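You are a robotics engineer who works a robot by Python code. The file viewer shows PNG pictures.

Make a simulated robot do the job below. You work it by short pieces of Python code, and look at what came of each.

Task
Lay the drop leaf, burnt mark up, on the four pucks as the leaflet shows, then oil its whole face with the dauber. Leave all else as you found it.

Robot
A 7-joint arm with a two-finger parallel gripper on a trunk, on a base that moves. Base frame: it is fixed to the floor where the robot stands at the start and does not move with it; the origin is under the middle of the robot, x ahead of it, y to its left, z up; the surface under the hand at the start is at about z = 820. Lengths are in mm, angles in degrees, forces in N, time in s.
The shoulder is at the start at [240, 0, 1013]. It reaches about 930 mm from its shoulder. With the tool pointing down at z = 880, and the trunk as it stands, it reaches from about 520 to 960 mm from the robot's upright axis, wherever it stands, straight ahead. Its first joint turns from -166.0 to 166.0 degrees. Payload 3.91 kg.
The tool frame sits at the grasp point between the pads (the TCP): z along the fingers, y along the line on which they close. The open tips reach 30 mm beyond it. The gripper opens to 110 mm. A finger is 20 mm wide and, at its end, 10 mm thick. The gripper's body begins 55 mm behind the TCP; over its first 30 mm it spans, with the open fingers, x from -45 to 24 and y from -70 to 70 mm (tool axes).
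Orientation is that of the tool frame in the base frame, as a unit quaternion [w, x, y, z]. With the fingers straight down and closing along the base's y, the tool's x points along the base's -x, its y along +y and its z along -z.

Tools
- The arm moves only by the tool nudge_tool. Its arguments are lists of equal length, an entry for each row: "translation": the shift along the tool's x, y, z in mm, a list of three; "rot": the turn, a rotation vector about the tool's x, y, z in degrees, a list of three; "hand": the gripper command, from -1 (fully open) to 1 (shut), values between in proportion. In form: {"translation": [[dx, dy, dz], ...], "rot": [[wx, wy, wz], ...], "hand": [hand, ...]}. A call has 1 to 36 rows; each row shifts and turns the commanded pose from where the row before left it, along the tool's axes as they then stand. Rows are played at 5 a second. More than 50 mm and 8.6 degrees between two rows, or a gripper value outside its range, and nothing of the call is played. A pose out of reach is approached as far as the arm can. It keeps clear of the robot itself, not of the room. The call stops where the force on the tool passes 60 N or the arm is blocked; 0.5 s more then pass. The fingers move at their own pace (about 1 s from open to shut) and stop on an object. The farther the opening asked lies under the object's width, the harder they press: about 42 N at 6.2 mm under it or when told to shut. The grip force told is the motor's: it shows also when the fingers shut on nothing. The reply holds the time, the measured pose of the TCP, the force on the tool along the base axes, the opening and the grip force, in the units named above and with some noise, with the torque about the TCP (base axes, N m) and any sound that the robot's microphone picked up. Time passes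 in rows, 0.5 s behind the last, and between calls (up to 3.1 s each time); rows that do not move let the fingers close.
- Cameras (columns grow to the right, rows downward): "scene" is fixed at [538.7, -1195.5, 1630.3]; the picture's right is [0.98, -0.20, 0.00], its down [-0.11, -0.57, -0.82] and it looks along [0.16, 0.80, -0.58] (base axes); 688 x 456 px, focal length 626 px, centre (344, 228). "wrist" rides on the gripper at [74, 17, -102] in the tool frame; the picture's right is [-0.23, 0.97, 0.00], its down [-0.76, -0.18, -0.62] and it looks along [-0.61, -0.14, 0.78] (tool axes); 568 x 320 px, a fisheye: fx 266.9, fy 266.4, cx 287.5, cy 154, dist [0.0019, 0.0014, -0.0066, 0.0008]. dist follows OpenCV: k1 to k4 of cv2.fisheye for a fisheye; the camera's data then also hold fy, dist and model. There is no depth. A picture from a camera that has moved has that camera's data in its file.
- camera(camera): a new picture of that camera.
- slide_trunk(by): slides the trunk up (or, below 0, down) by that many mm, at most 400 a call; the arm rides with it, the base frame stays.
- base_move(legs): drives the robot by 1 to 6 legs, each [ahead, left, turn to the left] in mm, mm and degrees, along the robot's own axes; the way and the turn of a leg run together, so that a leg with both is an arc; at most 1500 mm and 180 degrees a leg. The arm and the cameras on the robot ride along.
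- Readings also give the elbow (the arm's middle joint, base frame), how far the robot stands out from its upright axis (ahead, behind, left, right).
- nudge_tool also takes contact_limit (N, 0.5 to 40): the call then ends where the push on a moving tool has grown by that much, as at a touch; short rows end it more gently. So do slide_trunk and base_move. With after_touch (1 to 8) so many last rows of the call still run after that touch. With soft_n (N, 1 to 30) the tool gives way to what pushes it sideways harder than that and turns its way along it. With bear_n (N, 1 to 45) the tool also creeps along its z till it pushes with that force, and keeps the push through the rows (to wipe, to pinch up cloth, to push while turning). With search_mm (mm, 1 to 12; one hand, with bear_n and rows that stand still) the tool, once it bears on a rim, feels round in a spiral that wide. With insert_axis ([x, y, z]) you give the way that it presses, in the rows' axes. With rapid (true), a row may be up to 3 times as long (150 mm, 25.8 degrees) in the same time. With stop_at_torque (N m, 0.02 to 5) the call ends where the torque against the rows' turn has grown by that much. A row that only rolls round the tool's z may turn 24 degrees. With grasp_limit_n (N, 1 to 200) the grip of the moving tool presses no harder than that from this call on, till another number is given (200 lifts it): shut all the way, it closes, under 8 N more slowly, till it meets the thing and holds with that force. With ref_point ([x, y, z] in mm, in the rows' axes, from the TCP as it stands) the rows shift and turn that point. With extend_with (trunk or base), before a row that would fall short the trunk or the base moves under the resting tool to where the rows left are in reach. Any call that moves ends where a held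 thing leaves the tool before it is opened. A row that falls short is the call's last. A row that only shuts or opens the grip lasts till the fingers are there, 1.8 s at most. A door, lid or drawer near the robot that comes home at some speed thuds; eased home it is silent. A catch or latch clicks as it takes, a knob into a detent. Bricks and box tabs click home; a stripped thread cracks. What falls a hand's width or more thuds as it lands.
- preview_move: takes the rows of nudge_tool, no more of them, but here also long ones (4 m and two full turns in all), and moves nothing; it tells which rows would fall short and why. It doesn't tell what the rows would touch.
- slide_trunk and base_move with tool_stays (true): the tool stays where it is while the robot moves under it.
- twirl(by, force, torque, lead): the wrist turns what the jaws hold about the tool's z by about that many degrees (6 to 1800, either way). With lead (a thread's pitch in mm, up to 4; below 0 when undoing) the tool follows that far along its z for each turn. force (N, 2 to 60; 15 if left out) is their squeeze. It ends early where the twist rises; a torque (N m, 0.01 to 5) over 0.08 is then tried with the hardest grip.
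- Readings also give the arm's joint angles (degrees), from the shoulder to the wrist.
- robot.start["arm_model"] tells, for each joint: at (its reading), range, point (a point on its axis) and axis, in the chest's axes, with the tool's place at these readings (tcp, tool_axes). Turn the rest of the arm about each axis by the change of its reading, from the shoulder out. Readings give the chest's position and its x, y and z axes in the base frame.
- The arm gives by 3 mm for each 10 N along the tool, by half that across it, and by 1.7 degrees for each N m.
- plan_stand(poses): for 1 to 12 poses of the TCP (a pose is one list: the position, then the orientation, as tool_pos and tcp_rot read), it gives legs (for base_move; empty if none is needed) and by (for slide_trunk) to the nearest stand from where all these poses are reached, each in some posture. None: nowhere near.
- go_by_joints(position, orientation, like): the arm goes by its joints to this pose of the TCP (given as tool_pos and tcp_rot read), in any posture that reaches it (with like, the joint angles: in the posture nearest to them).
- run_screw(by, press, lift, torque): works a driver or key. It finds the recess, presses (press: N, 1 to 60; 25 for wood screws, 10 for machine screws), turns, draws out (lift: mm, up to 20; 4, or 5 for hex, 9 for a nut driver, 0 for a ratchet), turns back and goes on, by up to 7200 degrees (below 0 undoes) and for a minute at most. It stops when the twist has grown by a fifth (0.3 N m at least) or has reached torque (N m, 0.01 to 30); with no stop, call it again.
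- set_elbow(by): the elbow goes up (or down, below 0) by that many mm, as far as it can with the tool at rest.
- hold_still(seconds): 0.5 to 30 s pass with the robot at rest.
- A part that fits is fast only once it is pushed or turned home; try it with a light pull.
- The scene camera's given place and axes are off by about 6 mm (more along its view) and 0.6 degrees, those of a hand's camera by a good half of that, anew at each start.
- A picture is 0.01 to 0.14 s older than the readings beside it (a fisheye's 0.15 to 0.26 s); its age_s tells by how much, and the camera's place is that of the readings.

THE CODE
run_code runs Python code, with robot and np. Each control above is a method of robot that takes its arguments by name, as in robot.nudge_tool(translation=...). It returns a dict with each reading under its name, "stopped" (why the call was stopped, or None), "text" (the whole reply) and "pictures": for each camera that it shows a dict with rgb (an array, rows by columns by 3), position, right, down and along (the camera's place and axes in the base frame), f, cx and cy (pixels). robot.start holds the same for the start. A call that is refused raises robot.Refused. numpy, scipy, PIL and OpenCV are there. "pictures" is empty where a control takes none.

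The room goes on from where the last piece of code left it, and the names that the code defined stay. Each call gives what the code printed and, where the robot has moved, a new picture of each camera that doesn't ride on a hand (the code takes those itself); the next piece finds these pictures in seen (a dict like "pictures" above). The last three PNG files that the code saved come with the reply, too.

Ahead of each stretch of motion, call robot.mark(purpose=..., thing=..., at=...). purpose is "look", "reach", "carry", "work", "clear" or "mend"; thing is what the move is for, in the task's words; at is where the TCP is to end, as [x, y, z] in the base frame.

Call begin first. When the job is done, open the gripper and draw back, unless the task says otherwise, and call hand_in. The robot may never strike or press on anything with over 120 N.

Request:
begin()

```text
The code runs in /workdir/runs/start0.
time_s: 0.0
tool_pos: [551.5, 68.3, 1095.5]
tcp_rot: [0.0, 0.001, 1.0, -0.001]
force: [-0.5, -1.4, 0.1]
ft_torque: [0.03, 0.02, 0.0]
opening: 110.0
finger_force: 0.0
joint angles: [53.5, 109.9, -52.2, 118.4, -52.3, 110.3, -101.4]
elbow: [461.6, -249.8, 1156.3]
trunk travel left (down, up): [-528.0, 155.0]
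robot x, y, heading: [2.9, -0.0, -0.2]
stands out: [596.0, 340.0, 340.0, 340.0]
chest position: [140.2, 0.4, 1011.1]
chest axes: [[1.0, 0.0, 0.0], [0.0, 1.0, 0.0], [0.0, 0.0, 1.0]]
at 0 s; pictures: scene
```

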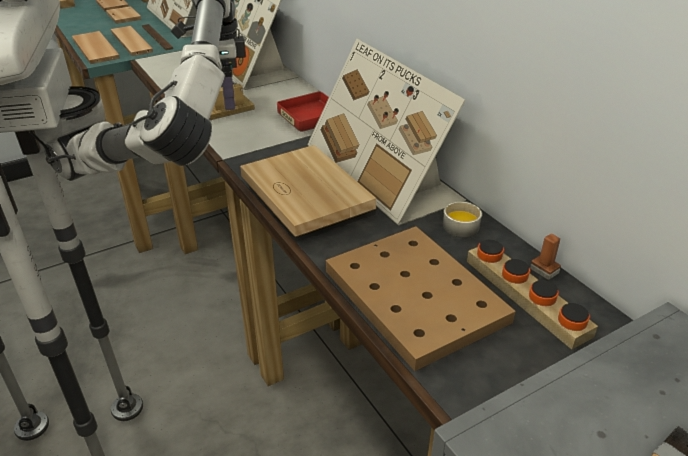

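```python
from PIL import Image
import cv2
print(robot.start.keys())
print(robot.start['arm_model'])
r=robot.camera(camera='scene'); print(r['text'])
S0=r['pictures']['scene']
print({k:v for k,v in S0.items() if k!='rgb'})
r=robot.camera(camera='wrist'); print(r['text'])
W0=r['pictures']['wrist']
print({k:v for k,v in W0.items() if k!='rgb'})
def save(p,name,box=None,s=2):
    im=Image.fromarray(np.asarray(p['rgb'] if isinstance(p,dict) else p).astype(np.uint8))
    if box: im=im.crop(box)
    im=im.resize((int(im.width*s),int(im.height*s)),Image.LANCZOS); im.save(name)
save(S0,'s.png',s=2)
save(S0,'l.png',(295,25,475,235),5)
save(W0,'w.png',s=2)
```

```text
dict_keys(['stopped', 'text', 'time_s', 'tool_pos', 'tcp_rot', 'force', 'ft_torque', 'opening', 'finger_force', 'joint angles', 'elbow', 'trunk travel left (down, up)', 'robot x, y, heading', 'stands out', 'chest position', 'chest axes', 'pictures', 'arm_model'])
{'at': [53.54, 109.93, -52.16, 118.39, -52.33, 110.26, -101.35], 'range': [[-164.0, 164.0], [-66.0, 124.0], [-147.0, 147.0], [2.0, 147.0], [-164.0, 164.0], [-115.0, 115.0], [-172.0, 172.0]], 'point': [[100.0, 0.0, 100.0], [100.0, 0.0, 0.0], [160.3, -81.7, 36.8], [319.1, -249.7, 143.1], [366.2, -156.4, 203.1], [411.2, 68.8, 287.6], [411.3, 68.8, 217.6]], 'axis': [[0.0, 0.0, -1.0], [-0.8043, -0.5943, 0.0], [0.5587, -0.7561, 0.341], [-0.6534, -0.148, 0.7424], [0.1838, 0.9203, 0.3453], [-0.9806, 0.1961, -0.0007], [0.0005, -0.0012, -1.0]], 'slides': [False, False, False, False, False, False, False], 'tcp': [411.3, 68.6, 82.6], 'tool_axes': [[-1.0, -0.0007, -0.0005], [-0.0007, 1.0, -0.0012], [0.0005, -0.0012, -1.0]]}
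taken
{'position': array([  538.7, -1195.5,  1630.3]), 'right': array([ 0.9803, -0.1976,  0.    ]), 'down': array([-0.1145, -0.5679, -0.8151]), 'along': array([ 0.1611,  0.799 , -0.5793]), 'f': 626.4, 'cx': 344.0, 'cy': 228.0, 'age_s': 0.035}
taken
{'position': array([ 477.5,   86.1, 1197.3]), 'right': array([ 0.2273,  0.9738, -0.0016]), 'down': array([ 0.7616, -0.1767,  0.6234]), 'along': array([ 0.6068, -0.1429, -0.7819]), 'f': 266.9, 'cx': 287.5, 'cy': 154.0, 'fy': 266.4, 'dist': array([ 0.0019,  0.0014, -0.0066,  0.0008]), 'model': 'fisheye', 'age_s': 0.162}
at 0 s; pictures: s.png, l.png, w.png
```

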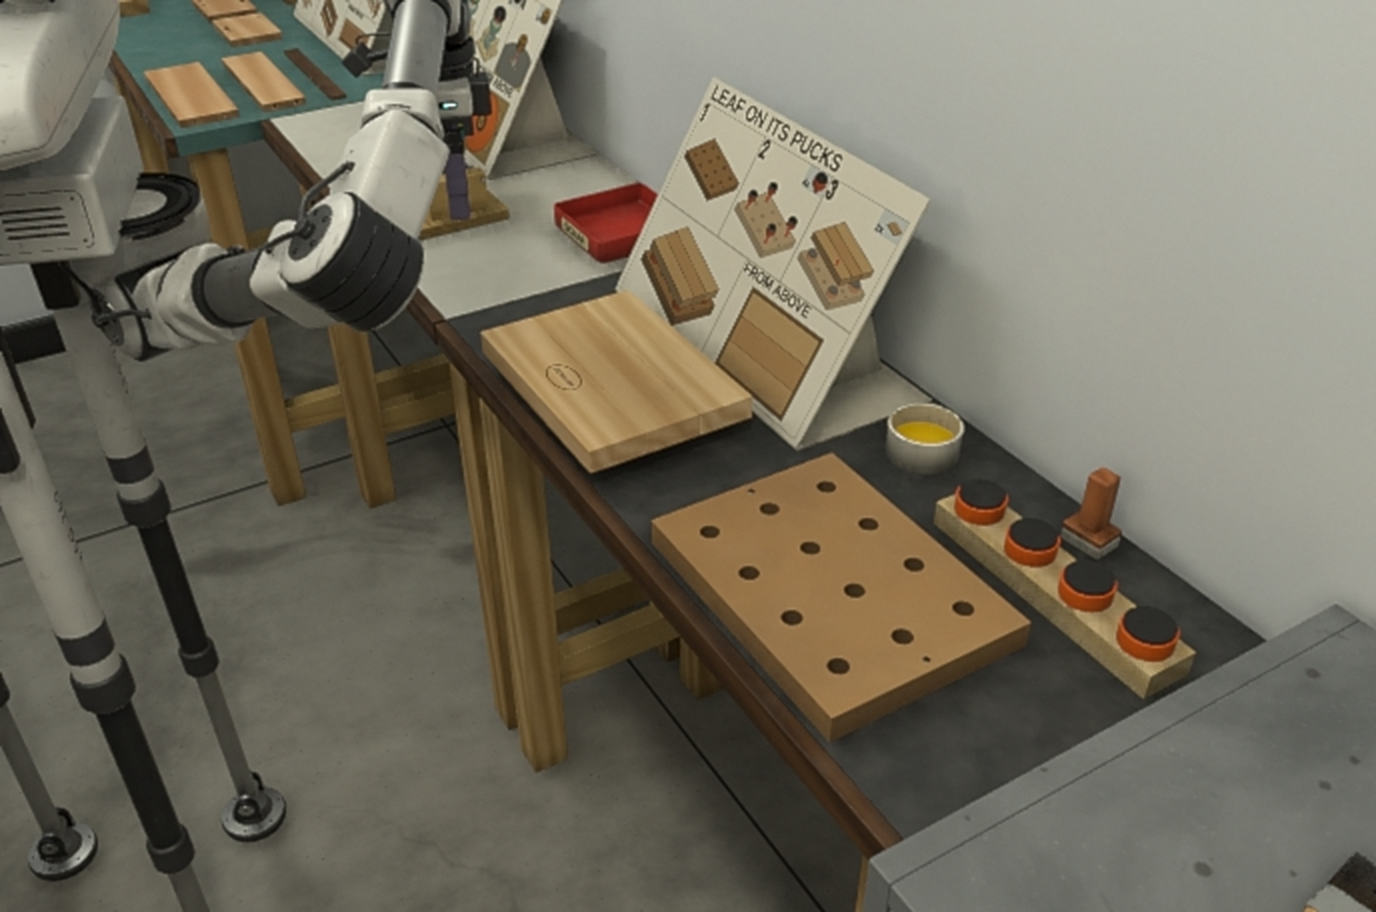

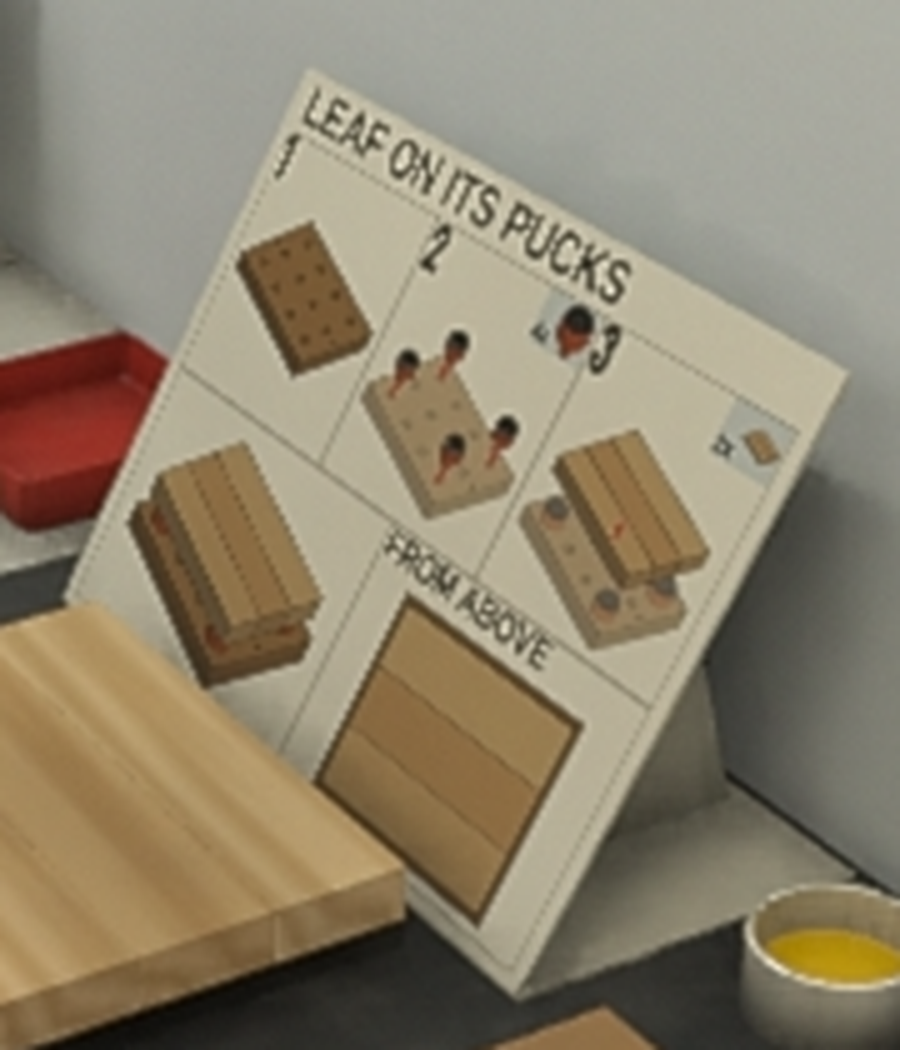

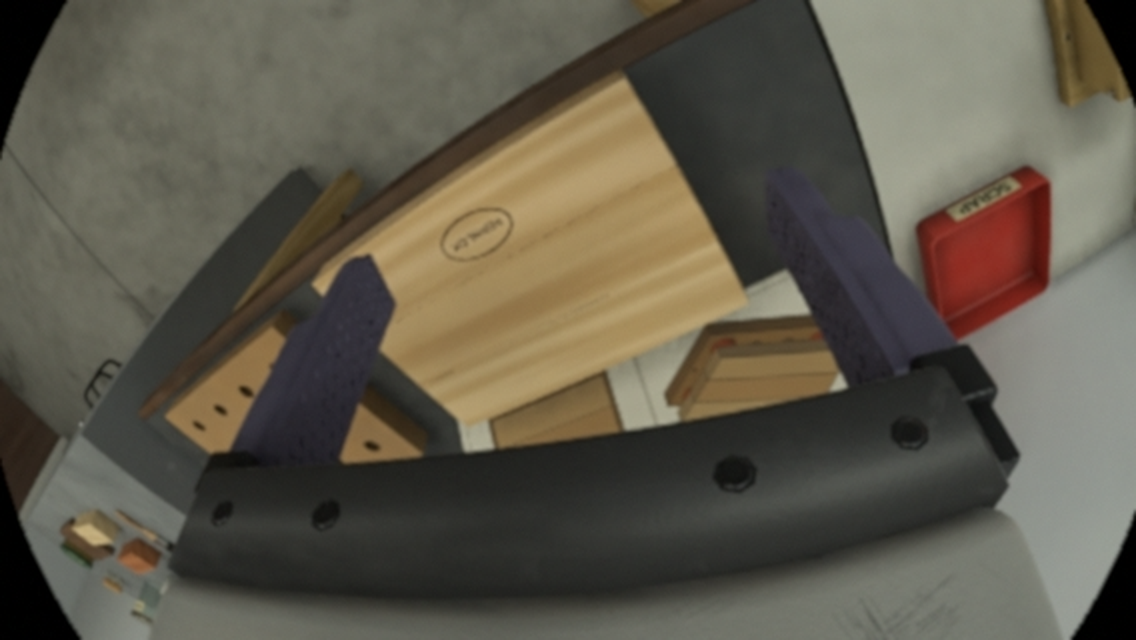

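```python
def avg(cam,n=8):
    ps=[robot.camera(camera=cam)['pictures'][cam] for i in range(n)]
    p=dict(ps[-1]); p['rgb']=np.mean([q['rgb'].astype(float) for q in ps],0)
    for k in ('position','right','down','along'): p[k]=np.mean([q[k] for q in ps],0)
    return p
S0=avg('scene',12); W0=avg('wrist',8)
def ray(p,u,v):
    x=(u-p['cx'])/p['f']; y=(v-p['cy'])/p.get('fy',p['f'])
    if p.get('model')=='fisheye':
        td=np.hypot(x,y); t=td; k=p['dist']
        for i in range(20): t=td/(1+k[0]*t**2+k[1]*t**4+k[2]*t**6+k[3]*t**8)
        s=np.sin(t)/max(td,1e-9); d=np.array([x*s,y*s,np.cos(t)])
    else: d=np.array([x,y,1.])
    d=d[0]*np.array(p['right'])+d[1]*np.array(p['down'])+d[2]*np.array(p['along'])
    return d/np.linalg.norm(d)
def bp(p,u,v,z):
    d=ray(p,u,v); o=np.array(p['position']); return o+d*(z-o[2])/d[2]
def proj(p,P):
    P=np.asarray(P,float); q=P-np.array(p['position'])
    x=q@np.array(p['right']); y=q@np.array(p['down']); z=q@np.array(p['along'])
    if p.get('model')=='fisheye':
        r=np.hypot(x,y); t=np.arctan2(r,z); k=p['dist']; td=t*(1+k[0]*t**2+k[1]*t**4+k[2]*t**6+k[3]*t**8)
        s=td/np.maximum(r,1e-9)
        return np.stack([p['cx']+p['f']*x*s,p['cy']+p['fy']*y*s],-1)
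    return np.stack([p['cx']+p['f']*x/z,p['cy']+p['f']*y/z],-1)
def tri(obs):
    A=np.zeros((3,3));b=np.zeros(3)
    for p,u,v in obs:
        d=ray(p,u,v);M=np.eye(3)-np.outer(d,d);A+=M;b+=M@np.array(p['position'])
    X=np.linalg.solve(A,b)
    return X,[np.round(proj(p,X)-[u,v],1) for p,u,v in obs]
np.set_printoptions(precision=1,suppress=True)
for s,w in [((241.5,166),(311,36)),((294,226),(157,143)),((375.5,199.5),(232,212)),((312,146),(373,150)),((281.5,188.5),(238.5,117))]:
    print(tri([(S0,*s),(W0,*w)]))
save(S0,'a.png',(225,130,395,260),7)
save(S0,'b.png',(430,185,620,360),6)
src=np.float32([[356.5,38.5],[464.5,99.5],[399,224.5],[306.5,148]])
H=cv2.getPerspectiveTransform(src,np.float32([[20,20],[1220,20],[1220,1020],[20,1020]]))
Image.fromarray(cv2.warpPerspective(S0['rgb'].astype(np.float32),H,(1240,1040),flags=cv2.INTER_CUBIC).clip(0,255).astype(np.uint8)).save('l.png')
```

```text
(array([553.1,  95.5, 904. ]), [array([-1.3,  0.5]), array([0.9, 2.7])])
(array([ 644.9, -156.5,  896.7]), [array([ 0.2, -0.1]), array([-0.1, -0.2])])
(array([826.1, -98.1, 896.4]), [array([-1.4,  1.6]), array([1. , 2.3])])
(array([729. , 154.9, 905.2]), [array([-0.9,  1.1]), array([1. , 2.1])])
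(array([634.7, -16. , 900.9]), [array([-0.5,  0.3]), array([0.4, 1. ])])
at 0 s; pictures: a.png, b.png, l.png
```

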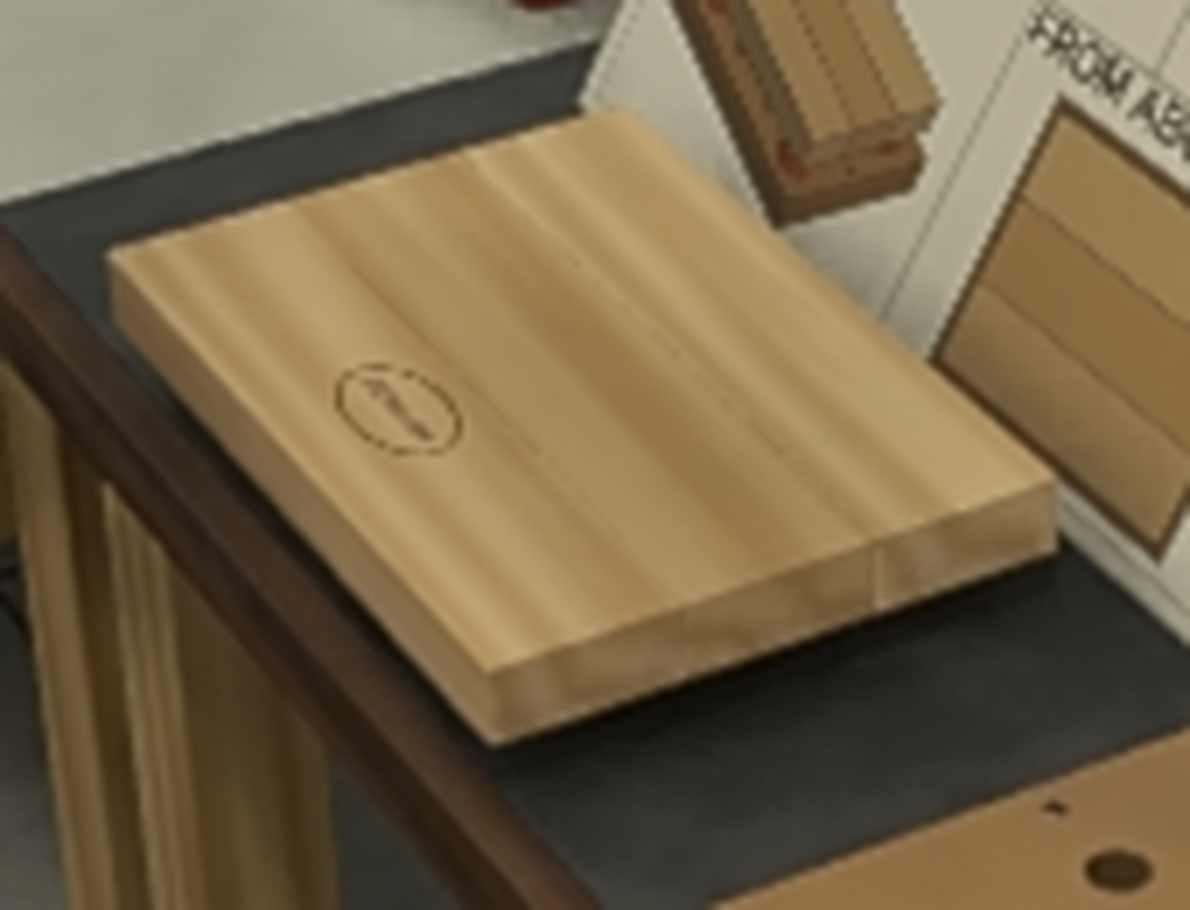

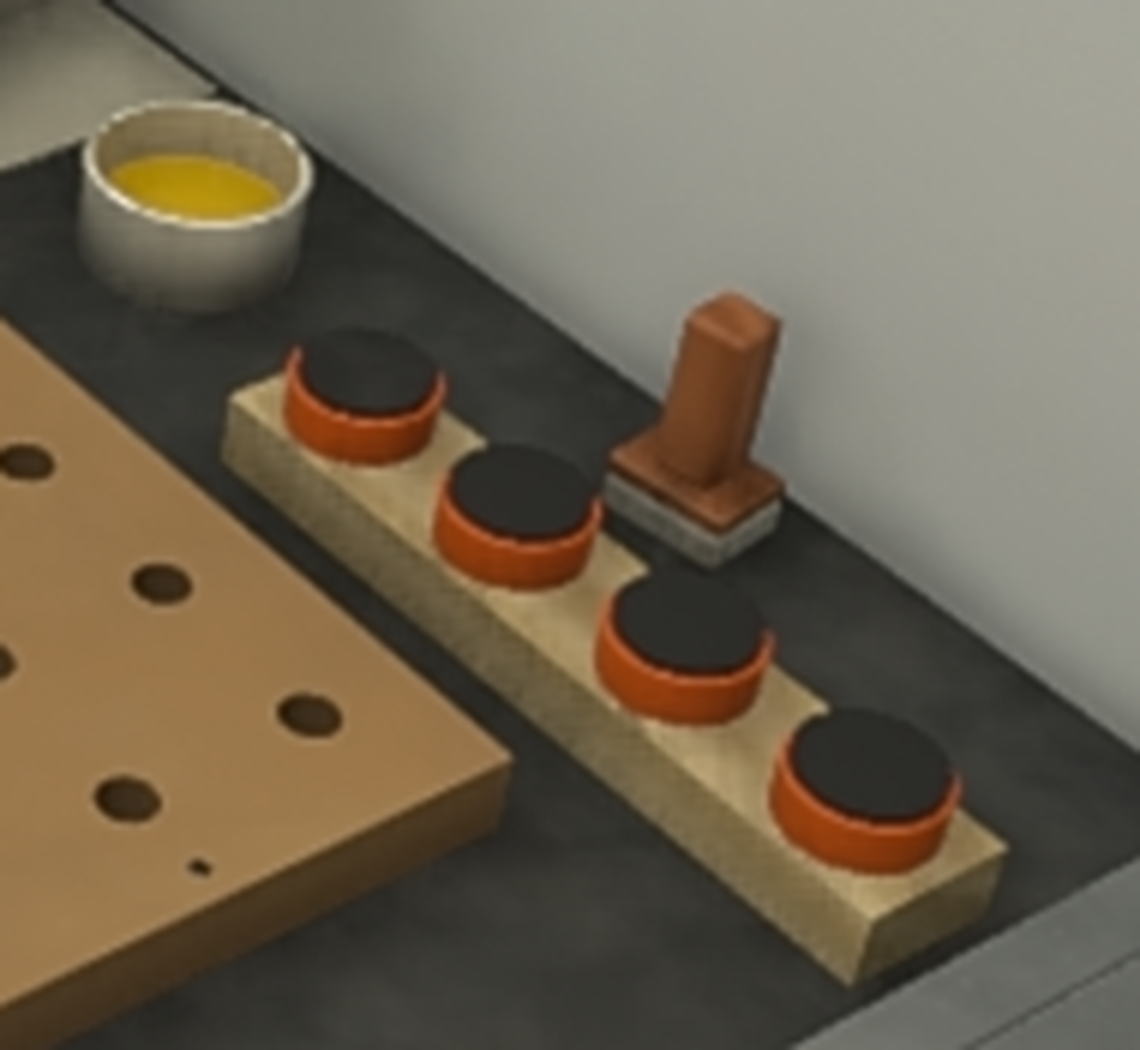

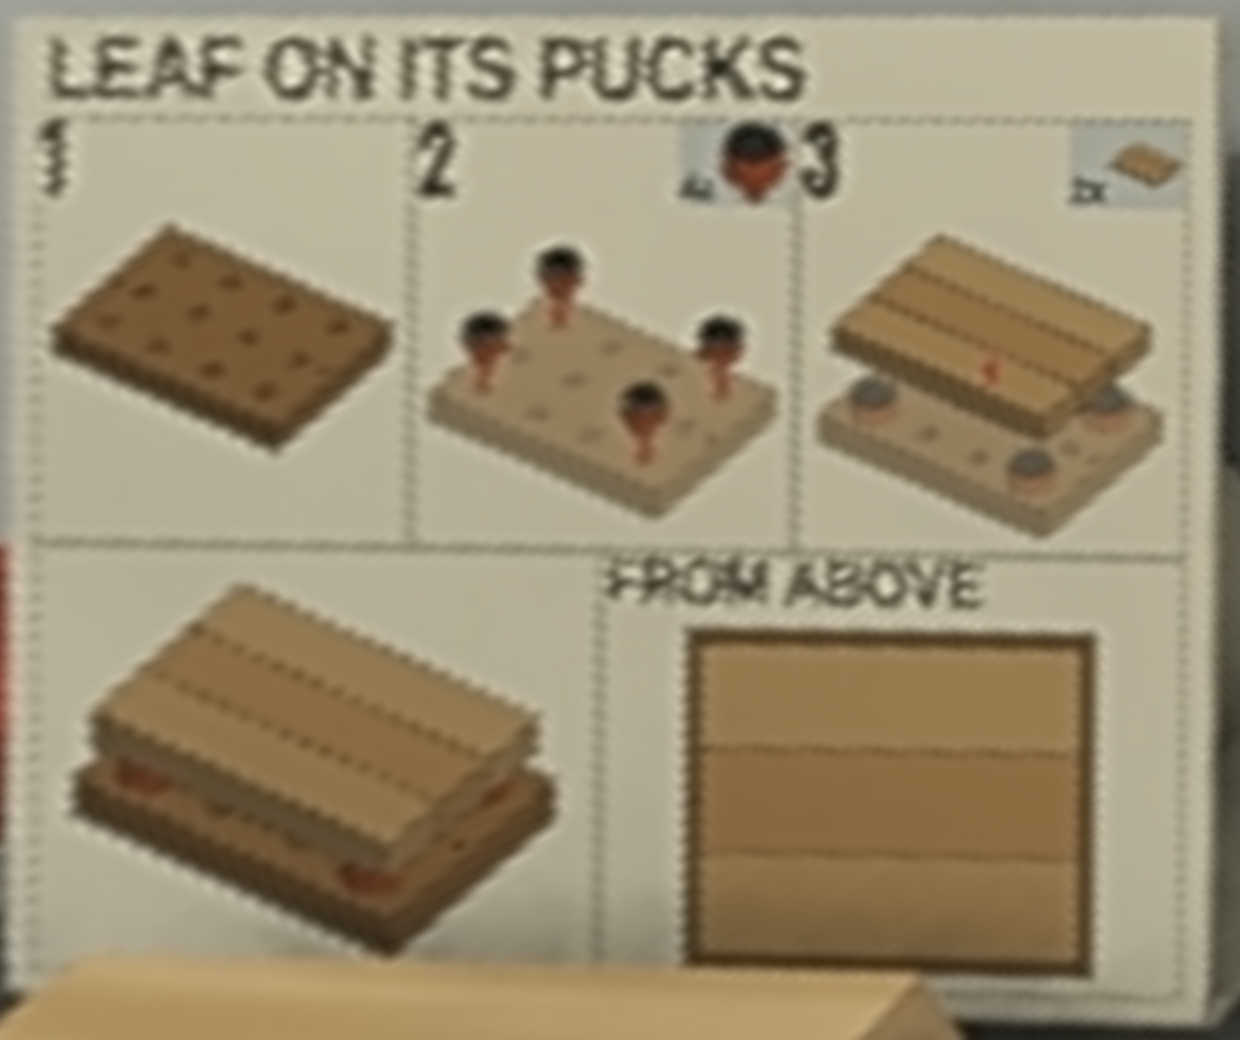

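```python
def vert(p,top,bot,z0):
    B=bp(p,*bot,z0); d=ray(p,*top); o=np.array(p['position'])
    t=((B-o)[:2]@d[:2])/(d[:2]@d[:2]); return B,(o+t*d)
def cb(x,y): return (430+x/6-0.5,185+y/6-0.5)
def ca(x,y): return (225+x/7-0.5,130+y/7-0.5)
print('plate',vert(S0,cb(511,762),cb(498,826),820))
print('plate',vert(S0,(415.5,358.5),(415,369.5),820))
print('rack',vert(S0,cb(872,922),cb(852,987),820),vert(S0,cb(230,398),cb(224,462),820))
print('dauber',vert(S0,cb(720,530),cb(712,568),820))
print('leaf',vert(S0,ca(495,745),ca(492,672),900),vert(S0,ca(1057,550),ca(1056,482),900))
def topview(p,z,x0,x1,y0,y1,s=2):
    # picture: up = +x, left = +y
    xs=np.arange(x1,x0,-1/s); ys=np.arange(y1,y0,-1/s)
    X,Y=np.meshgrid(xs,ys,indexing='ij')
    uv=proj(p,np.stack([X,Y,np.full_like(X,z)],-1)).astype(np.float32)
    im=cv2.remap(np.asarray(p['rgb']).astype(np.float32),uv[...,0],uv[...,1],cv2.INTER_CUBIC).clip(0,255).astype(np.uint8)
    for x in range(int(np.ceil(x0/50)*50),int(x1),50):
        r=int((x1-x)*s); cv2.line(im,(0,r),(12,r),(0,255,255),1); cv2.putText(im,str(x),(14,r+4),0,0.45,(0,255,255),1)
        for y in range(int(np.ceil(y0/50)*50),int(y1),50):
            cv2.drawMarker(im,(int((y1-y)*s),r),(0,255,255),0,5,1)
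    for y in range(int(np.ceil(y0/50)*50),int(y1),50):
        c=int((y1-y)*s); cv2.line(im,(c,0),(c,12),(0,255,255),1); cv2.putText(im,str(y),(c-15,26),0,0.45,(0,255,255),1)
    return im
Image.fromarray(topview(S0,850,450,1250,-750,300,1.3)).save('t.png')
holes_px=[(354.5,265.5),(384.5,254),(413,243),(374.3,286),(404.7,273.5),(434,261.7),(395.3,308.4),(427,295),(456.5,282),(418.7,332.6),(451,318),(481,304)]
Hs=np.array([bp(S0,*h,850) for h in holes_px]);print(Hs)
for c in [(326,261),(416,226.5),(514.5,312),(415.5,358.5)]: print('pc',bp(S0,*c,850))
for c in [(370,372),(522,492),(688,622),(870,765)]: print('puck',bp(S0,*cb(*c),875))
print('cup',bp(S0,*cb(197,162),865),bp(S0,*cb(190,255),820))
for c in [(603,497),(712,568),(778,522)]: print('d',bp(S0,*cb(*c),820))
save(W0,'w.png',s=2.4)
```

```text
plate (array([1009.3, -433. ,  820. ]), array([1009.1, -432.8,  846.6]))
plate (array([ 800.2, -507.4,  820. ]), array([ 799.3, -507.1,  846.7]))
rack (array([1083.1, -516.3,  820. ]), array([1083.2, -516.4,  846.7])) (array([ 990.4, -246. ,  820. ]), array([ 989.4, -245.6,  847.7]))
dauber (array([1129.9, -332.1,  820. ]), array([1129.6, -331.9,  836.3]))
leaf (array([ 645.9, -160. ,  900. ]), array([ 645.6, -160. ,  873.9])) (array([829.9, -93.4, 900. ]), array([830.9, -93.7, 874.9]))
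[[ 750.7 -249.2  850. ]
 [ 818.3 -224.9  850. ]
 [ 885.8 -200.4  850. ]
 [ 774.6 -317.4  850. ]
 [ 841.5 -292.9  850. ]
 [ 909.1 -268.8  850. ]
 [ 797.3 -385.5  850. ]
 [ 865.  -361.8  850. ]
 [ 931.9 -337.1  850. ]
 [ 821.1 -453.2  850. ]
 [ 888.4 -429.5  850. ]
 [ 954.8 -405.2  850. ]]
pc [ 697.8 -223.9  850. ]
pc [ 909.1 -144.5  850. ]
pc [1006.2 -437.3  850. ]
pc [ 798.2 -510.   850. ]
puck [1024.4 -274.4  875. ]
puck [1047.5 -343.9  875. ]
puck [1070.9 -413.   875. ]
puck [1094.2 -482.4  875. ]
cup [1017.9 -130.   865. ] [1021.9 -125.9  820. ]
d [1110.6 -289.9  820. ]
d [1129.9 -332.1  820. ]
d [1162.9 -314.1  820. ]
at 0 s; pictures: t.png, w.png
```

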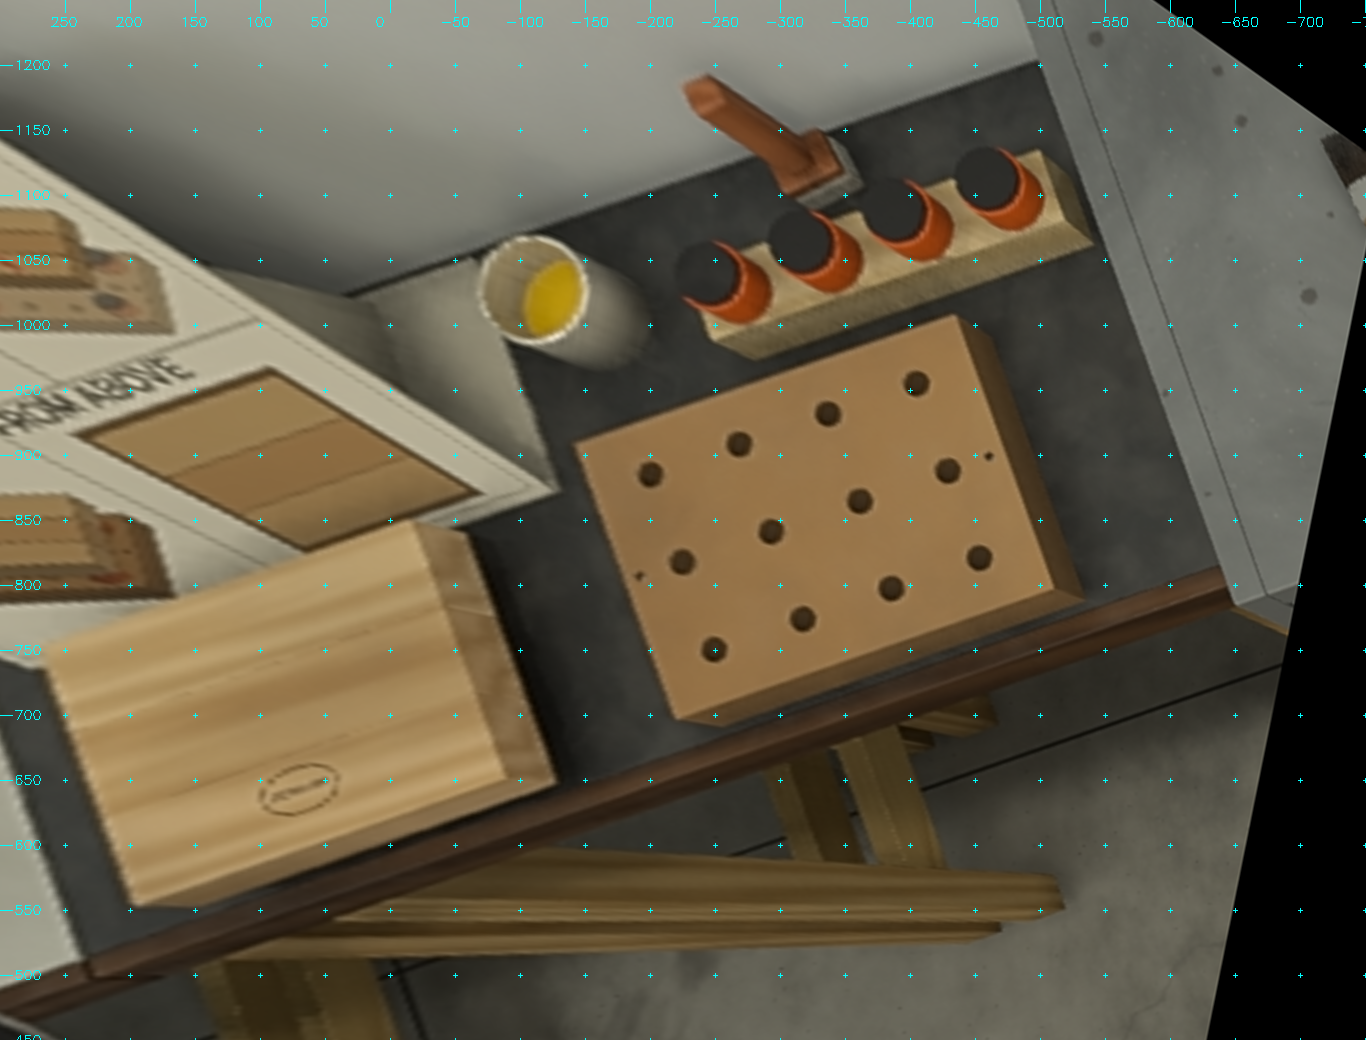

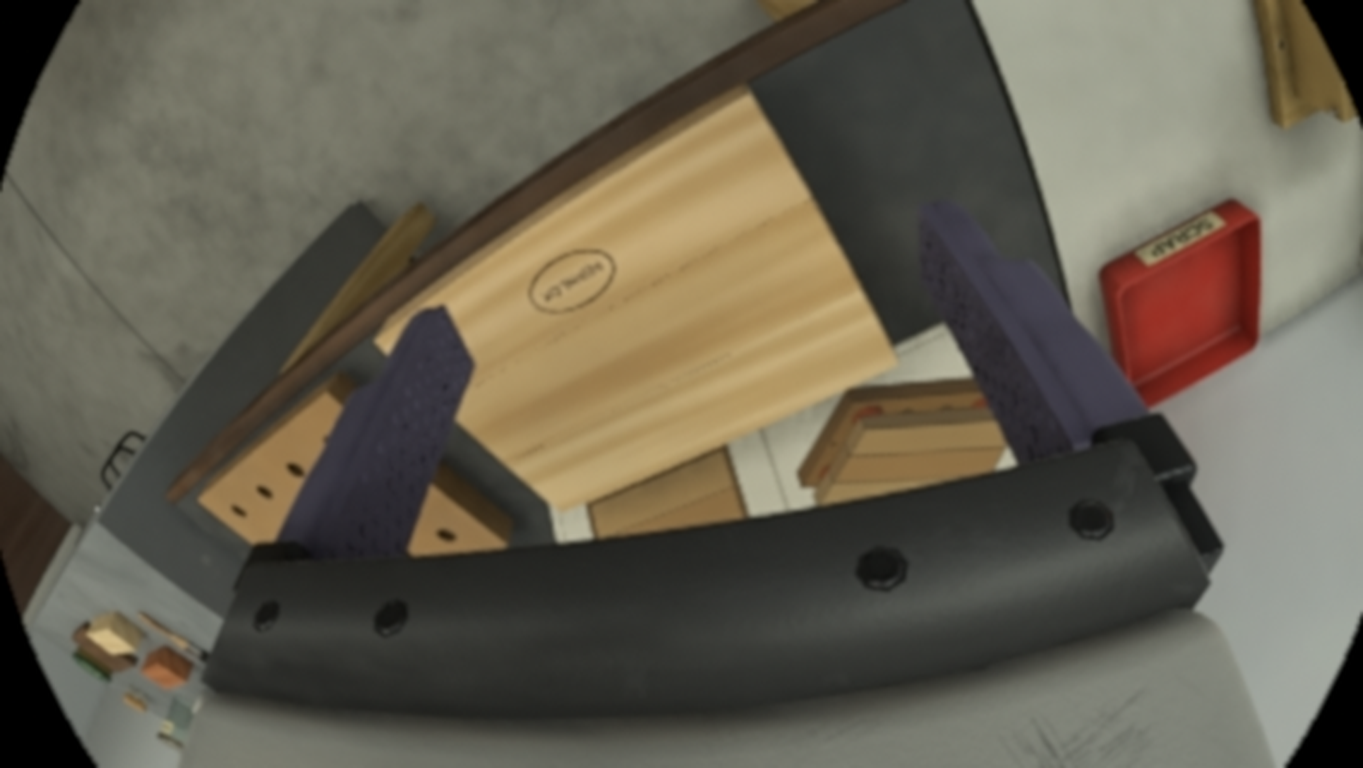

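```python
from scipy.spatial.transform import Rotation as Rot, Slerp
TH=np.radians(19.3)
U=np.array([np.cos(TH),np.sin(TH),0]);V=np.array([-np.sin(TH),np.cos(TH),0]);Z=np.array([0,0,1.])
def toB(P): P=np.asarray(P,float); return np.stack([P@U,P@V,P@Z],-1)
def frB(u,v,z): return u*U+v*V+z*Z
print('holes',toB(Hs))
for c in [(370,372),(522,492),(688,622),(870,765)]: print('puck',toB(bp(S0,*cb(*c),872)))
for c in [(105,2),(1138,765)]: print('wall',toB(bp(S0,*cb(*c),820)))
for c in [(218,166),(440,424),(450,419),(226,161)]: print('edge',toB(bp(S0,*c,820)))
for z in (820,860,900,950,1000):
    print(z,toB(bp(S0,668,302,z)),toB(bp(S0,435,429,z)))
print('leaflet',toB(bp(S0,399,224,820)),[toB(bp(S0,464.5,99.5,z)) for z in (1000,1040,1080)])
print('dauber',toB(bp(S0,*cb(690,510),820)),[toB(bp(S0,*cb(732,318),z)) for z in (900,910,920,930)])
print('cup',toB(bp(S0,*cb(197,162),865)))
for s,w in [((326,261),(329/2.4,390/2.4)),((415.5,358.5),(199/2.4,497/2.4)),((413,243),(446/2.4,535/2.4)),((418.7,332.6),(238/2.4,511/2.4)),((374.3,286),(295/2.4,469/2.4)),((435,429),(97/2.4,520/2.4))]:
    X,e=tri([(S0,*s),(W0,w[0]-.5,w[1]-.5)]);print(toB(X),e)
def Rdown(yaw):  # yaw: direction (deg, base) in which the tool's -x points
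    a=np.radians(yaw); x=-np.array([np.cos(a),np.sin(a),0]); z=-Z; return np.stack([x,np.cross(z,x),z],1)
def q_of(R): q=Rot.from_matrix(R).as_quat(); return [float(q[3]),float(q[0]),float(q[1]),float(q[2])]
def R_of(q): return Rot.from_quat([q[1],q[2],q[3],q[0]]).as_matrix()
poses=[list(map(float,frB(u,v,z)))+q_of(Rdown(19.3+45)) for u,v,z in [(876,-597,880),(876,-816,880),(626,-483,880),(626,-699,880),(770,-483,880),(970,-668,890),(918,-458,950)]]
print(robot.plan_stand(poses=poses))
save(S0,'s.png',(0,0,344,456),3)
```

```text
holes [[ 626.2 -483.4  850. ]
 [ 698.  -482.7  850. ]
 [ 769.7 -481.9  850. ]
 [ 626.1 -555.5  850. ]
 [ 697.4 -554.5  850. ]
 [ 769.1 -554.2  850. ]
 [ 625.1 -627.4  850. ]
 [ 696.8 -627.4  850. ]
 [ 768.1 -626.2  850. ]
 [ 625.1 -699.1  850. ]
 [ 696.5 -699.   850. ]
 [ 767.2 -698.   850. ]]
puck [ 879.2 -594.8  872. ]
puck [ 878.  -668.2  872. ]
puck [ 877.3 -741.5  872. ]
puck [ 876.3 -815.   872. ]
wall [1008.4 -297.6  820. ]
wall [1000.8 -824.1  820. ]
edge [556.   79.6 820. ]
edge [ 555.5 -853.1  820. ]
edge [ 574.8 -853.6  820. ]
edge [583.8  93.7 820. ]
820 [1103.9 -853.   820. ] [ 543.2 -856.5  820. ]
860 [1055.  -875.4  860. ] [ 522.  -878.7  860. ]
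900 [1006.1 -897.8  900. ] [ 500.8 -900.9  900. ]
950 [ 945.  -925.8  950. ] [ 474.3 -928.7  950. ]
1000 [ 883.9 -953.7 1000. ] [ 447.7 -956.4 1000. ]
leaflet [ 809.9 -375.9  820. ] [array([1095.6, -228.3, 1000. ]), array([1033.2, -296.7, 1040. ]), array([ 970.9, -365.1, 1080. ])]
dauber [ 972.8 -660.9  820. ] [array([ 973. , -659.3,  900. ]), array([ 961.2, -668.2,  910. ]), array([ 949.4, -677.1,  920. ]), array([ 937.7, -685.9,  930. ])]
cup [ 917.7 -459.2  865. ]
[ 571.5 -462.   867.4] [array([-1. ,  0.6]), array([0.5, 1.1])]
[ 570.7 -757.3  865.8] [array([-1.9,  1.4]), array([0.6, 1.4])]
[ 745.5 -507.8  871.7] [array([-1.5,  1.7]), array([0.8, 1.9])]
[ 608.8 -715.1  869.4] [array([-1.4,  1.1]), array([0.5, 1.1])]
[ 608.9 -576.   870. ] [array([-1.5,  1.1]), array([0.7, 1.4])]
[ 489.6 -908.9  913.8] [array([-2.1,  1.4]), array([0.5, 1.1])]
{'stopped': None, 'text': 'legs: [[375.0, -300.0, 0.0]]\nby: -200.0', 'legs': [[375.0, -300.0, 0.0]], 'by': -200.0, 'pictures': {}}
at 0 s; pictures: scene, s.png
```

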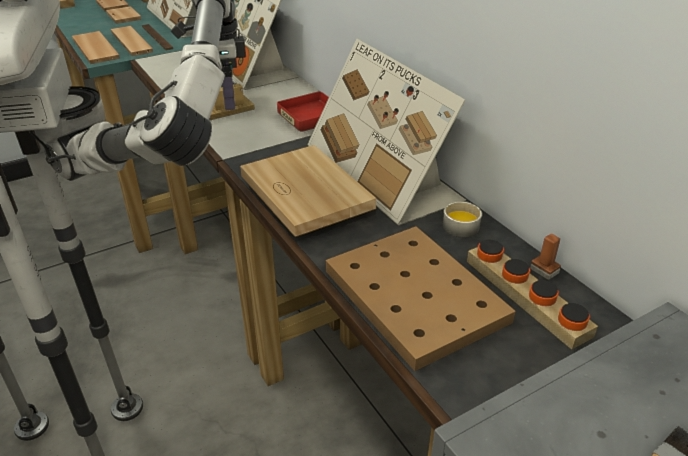

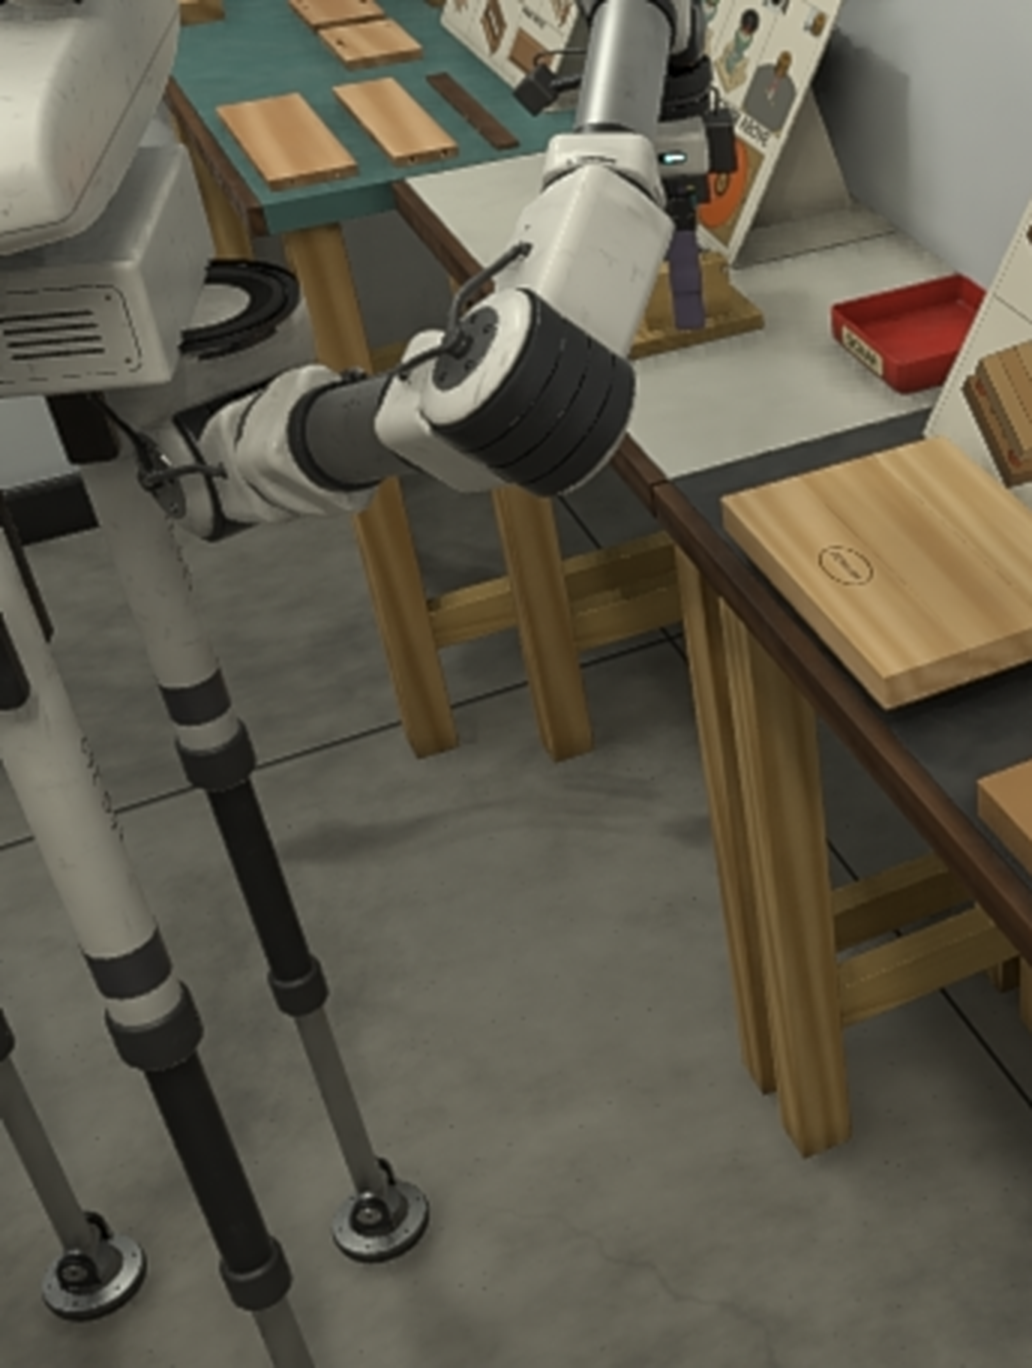

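```python
AM=robot.start['arm_model']
last=robot.start
def upd(r):
    global last
    last=r
    print('stop:',r['stopped'],'| B',toB(r['tool_pos']),'F',r['force'],'T',r['ft_torque'],'open',r['opening'],r['finger_force'],'\n  q',r['joint angles'],'elbow',toB(r['elbow']),'base',r['robot x, y, heading'],'chest z',r['chest position'][2], 't',r['time_s'])
    ex=[k for k in r if k not in robot.start and k!='pictures']
    for k in ex: print('  ',k,r[k])
    return r
def leg_to(P,head):
    x,y,h=last['robot x, y, heading']; h=np.radians(h); th=np.radians(head)-h
    d=np.array([[np.cos(h),np.sin(h)],[-np.sin(h),np.cos(h)]])@(np.array(P[:2])-[x,y])
    if abs(th)>1e-4:
        M=np.array([[np.sin(th),-(1-np.cos(th))],[1-np.cos(th),np.sin(th)]])/th; d=np.linalg.solve(M,d)
    return [float(d[0]),float(d[1]),float(np.degrees(th))]
leg=leg_to(frB(80,-580,0),19.3);print(leg)
robot.mark(purpose='reach',thing='first puck',at=[float(a) for a in frB(877,-597,885)])
r=upd(robot.base_move(legs=[leg]))
W1=avg('wrist',6); W1['r']=r
save(W1,'w.png',s=2.4)
```

```text
[175.0510106810118, -560.293642733471, 19.500000000000004]
stop: stopped in leg 1: the robot was blocked (the scanner: something stands in the base's way); the commanded pose is now the measured one | B [ 555.9 -244.6 1095.9] F [0.1, 0.3, 0.6] T [-0.02, -0.02, 0.02] open 110.0 0.1 
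  q [53.5, 109.9, -52.2, 118.4, -52.3, 110.3, -101.4] elbow [ 393.1 -529.2 1156.5] base [60.2, -175.8, 6.1] chest z 1013.1 t 6.2
   stops so far 1
   stopped in leg 1 the robot was blocked (the scanner: something stands in the base's way); the commanded pose is now the measured one
at 6 s; pictures: scene, w.png
```

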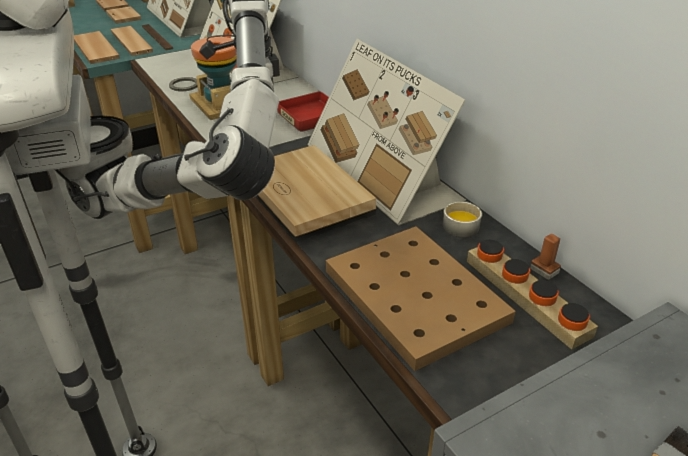

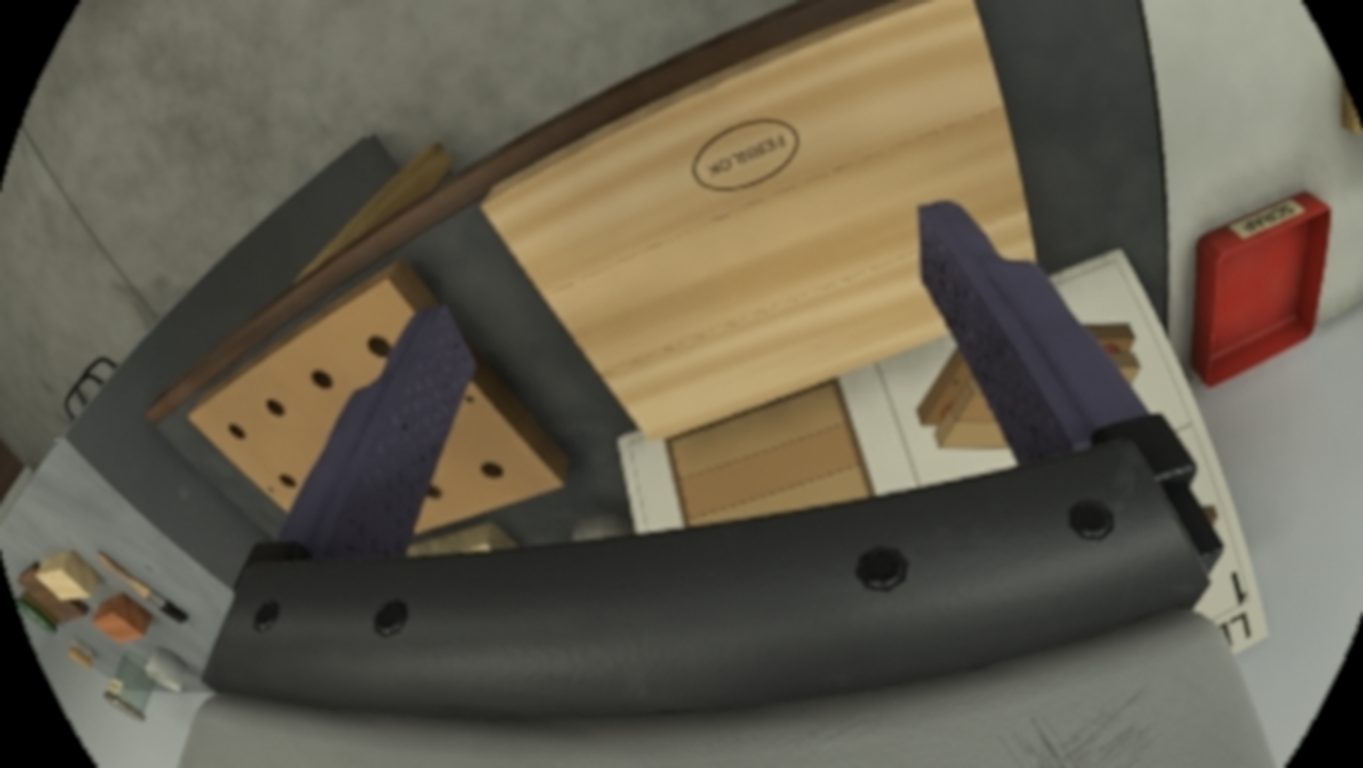

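```python
print(last['text'])
S1=avg('scene',4)
def floor(p):
    s=0.5;x0,x1,y0,y1=-900,1100,-1700,700
    xs=np.arange(x1,x0,-1/s); ys=np.arange(y1,y0,-1/s)
    X,Y=np.meshgrid(xs,ys,indexing='ij')
    uv=proj(p,np.stack([X,Y,np.full_like(X,0)],-1)).astype(np.float32)
    im=cv2.remap(np.asarray(p['rgb']).astype(np.float32),uv[...,0],uv[...,1],cv2.INTER_CUBIC).clip(0,255).astype(np.uint8)
    f=lambda x,y:(int((y1-y)*s),int((x1-x)*s))
    for x in range(-800,1100,200):
        cv2.putText(im,str(x),(2,f(x,0)[1]),0,0.45,(0,255,255),1)
        for y in range(-1600,700,200): cv2.drawMarker(im,f(x,y),(0,255,255),0,6,1)
    for y in range(-1600,700,200): cv2.putText(im,str(y),(f(0,y)[0]-15,15),0,0.45,(0,255,255),1)
    x,y,h=last['robot x, y, heading']; cv2.circle(im,f(x,y),int(340*s),(255,0,0),1)
    return im
for p,n in [(S0,'f0.png'),(W0,'f1.png'),(W1,'f2.png')]: Image.fromarray(floor(p)).save(n)
```

```text
time_s: 6.2
tool_pos: [605.5, -47.1, 1095.9]
tcp_rot: [0.0, -0.053, 0.999, -0.001]
force: [0.1, 0.3, 0.6]
ft_torque: [-0.02, -0.02, 0.02]
opening: 110.0
finger_force: 0.1
joint angles: [53.5, 109.9, -52.2, 118.4, -52.3, 110.3, -101.4]
elbow: [545.9, -369.5, 1156.5]
trunk travel left (down, up): [-528.0, 155.0]
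robot x, y, heading: [60.2, -175.8, 6.1]
stands out: [596.0, 340.0, 340.0, 340.0]
chest position: [203.6, -159.3, 1013.1]
chest axes: [[0.9944, 0.1054, 0.0], [-0.1054, 0.9944, 0.0], [0.0, 0.0, 1.0]]
stops so far: 1
stopped in leg 1: the robot was blocked (the scanner: something stands in the base's way); the commanded pose is now the measured one
at 6 s; pictures: f0.png, f1.png, f2.png
```

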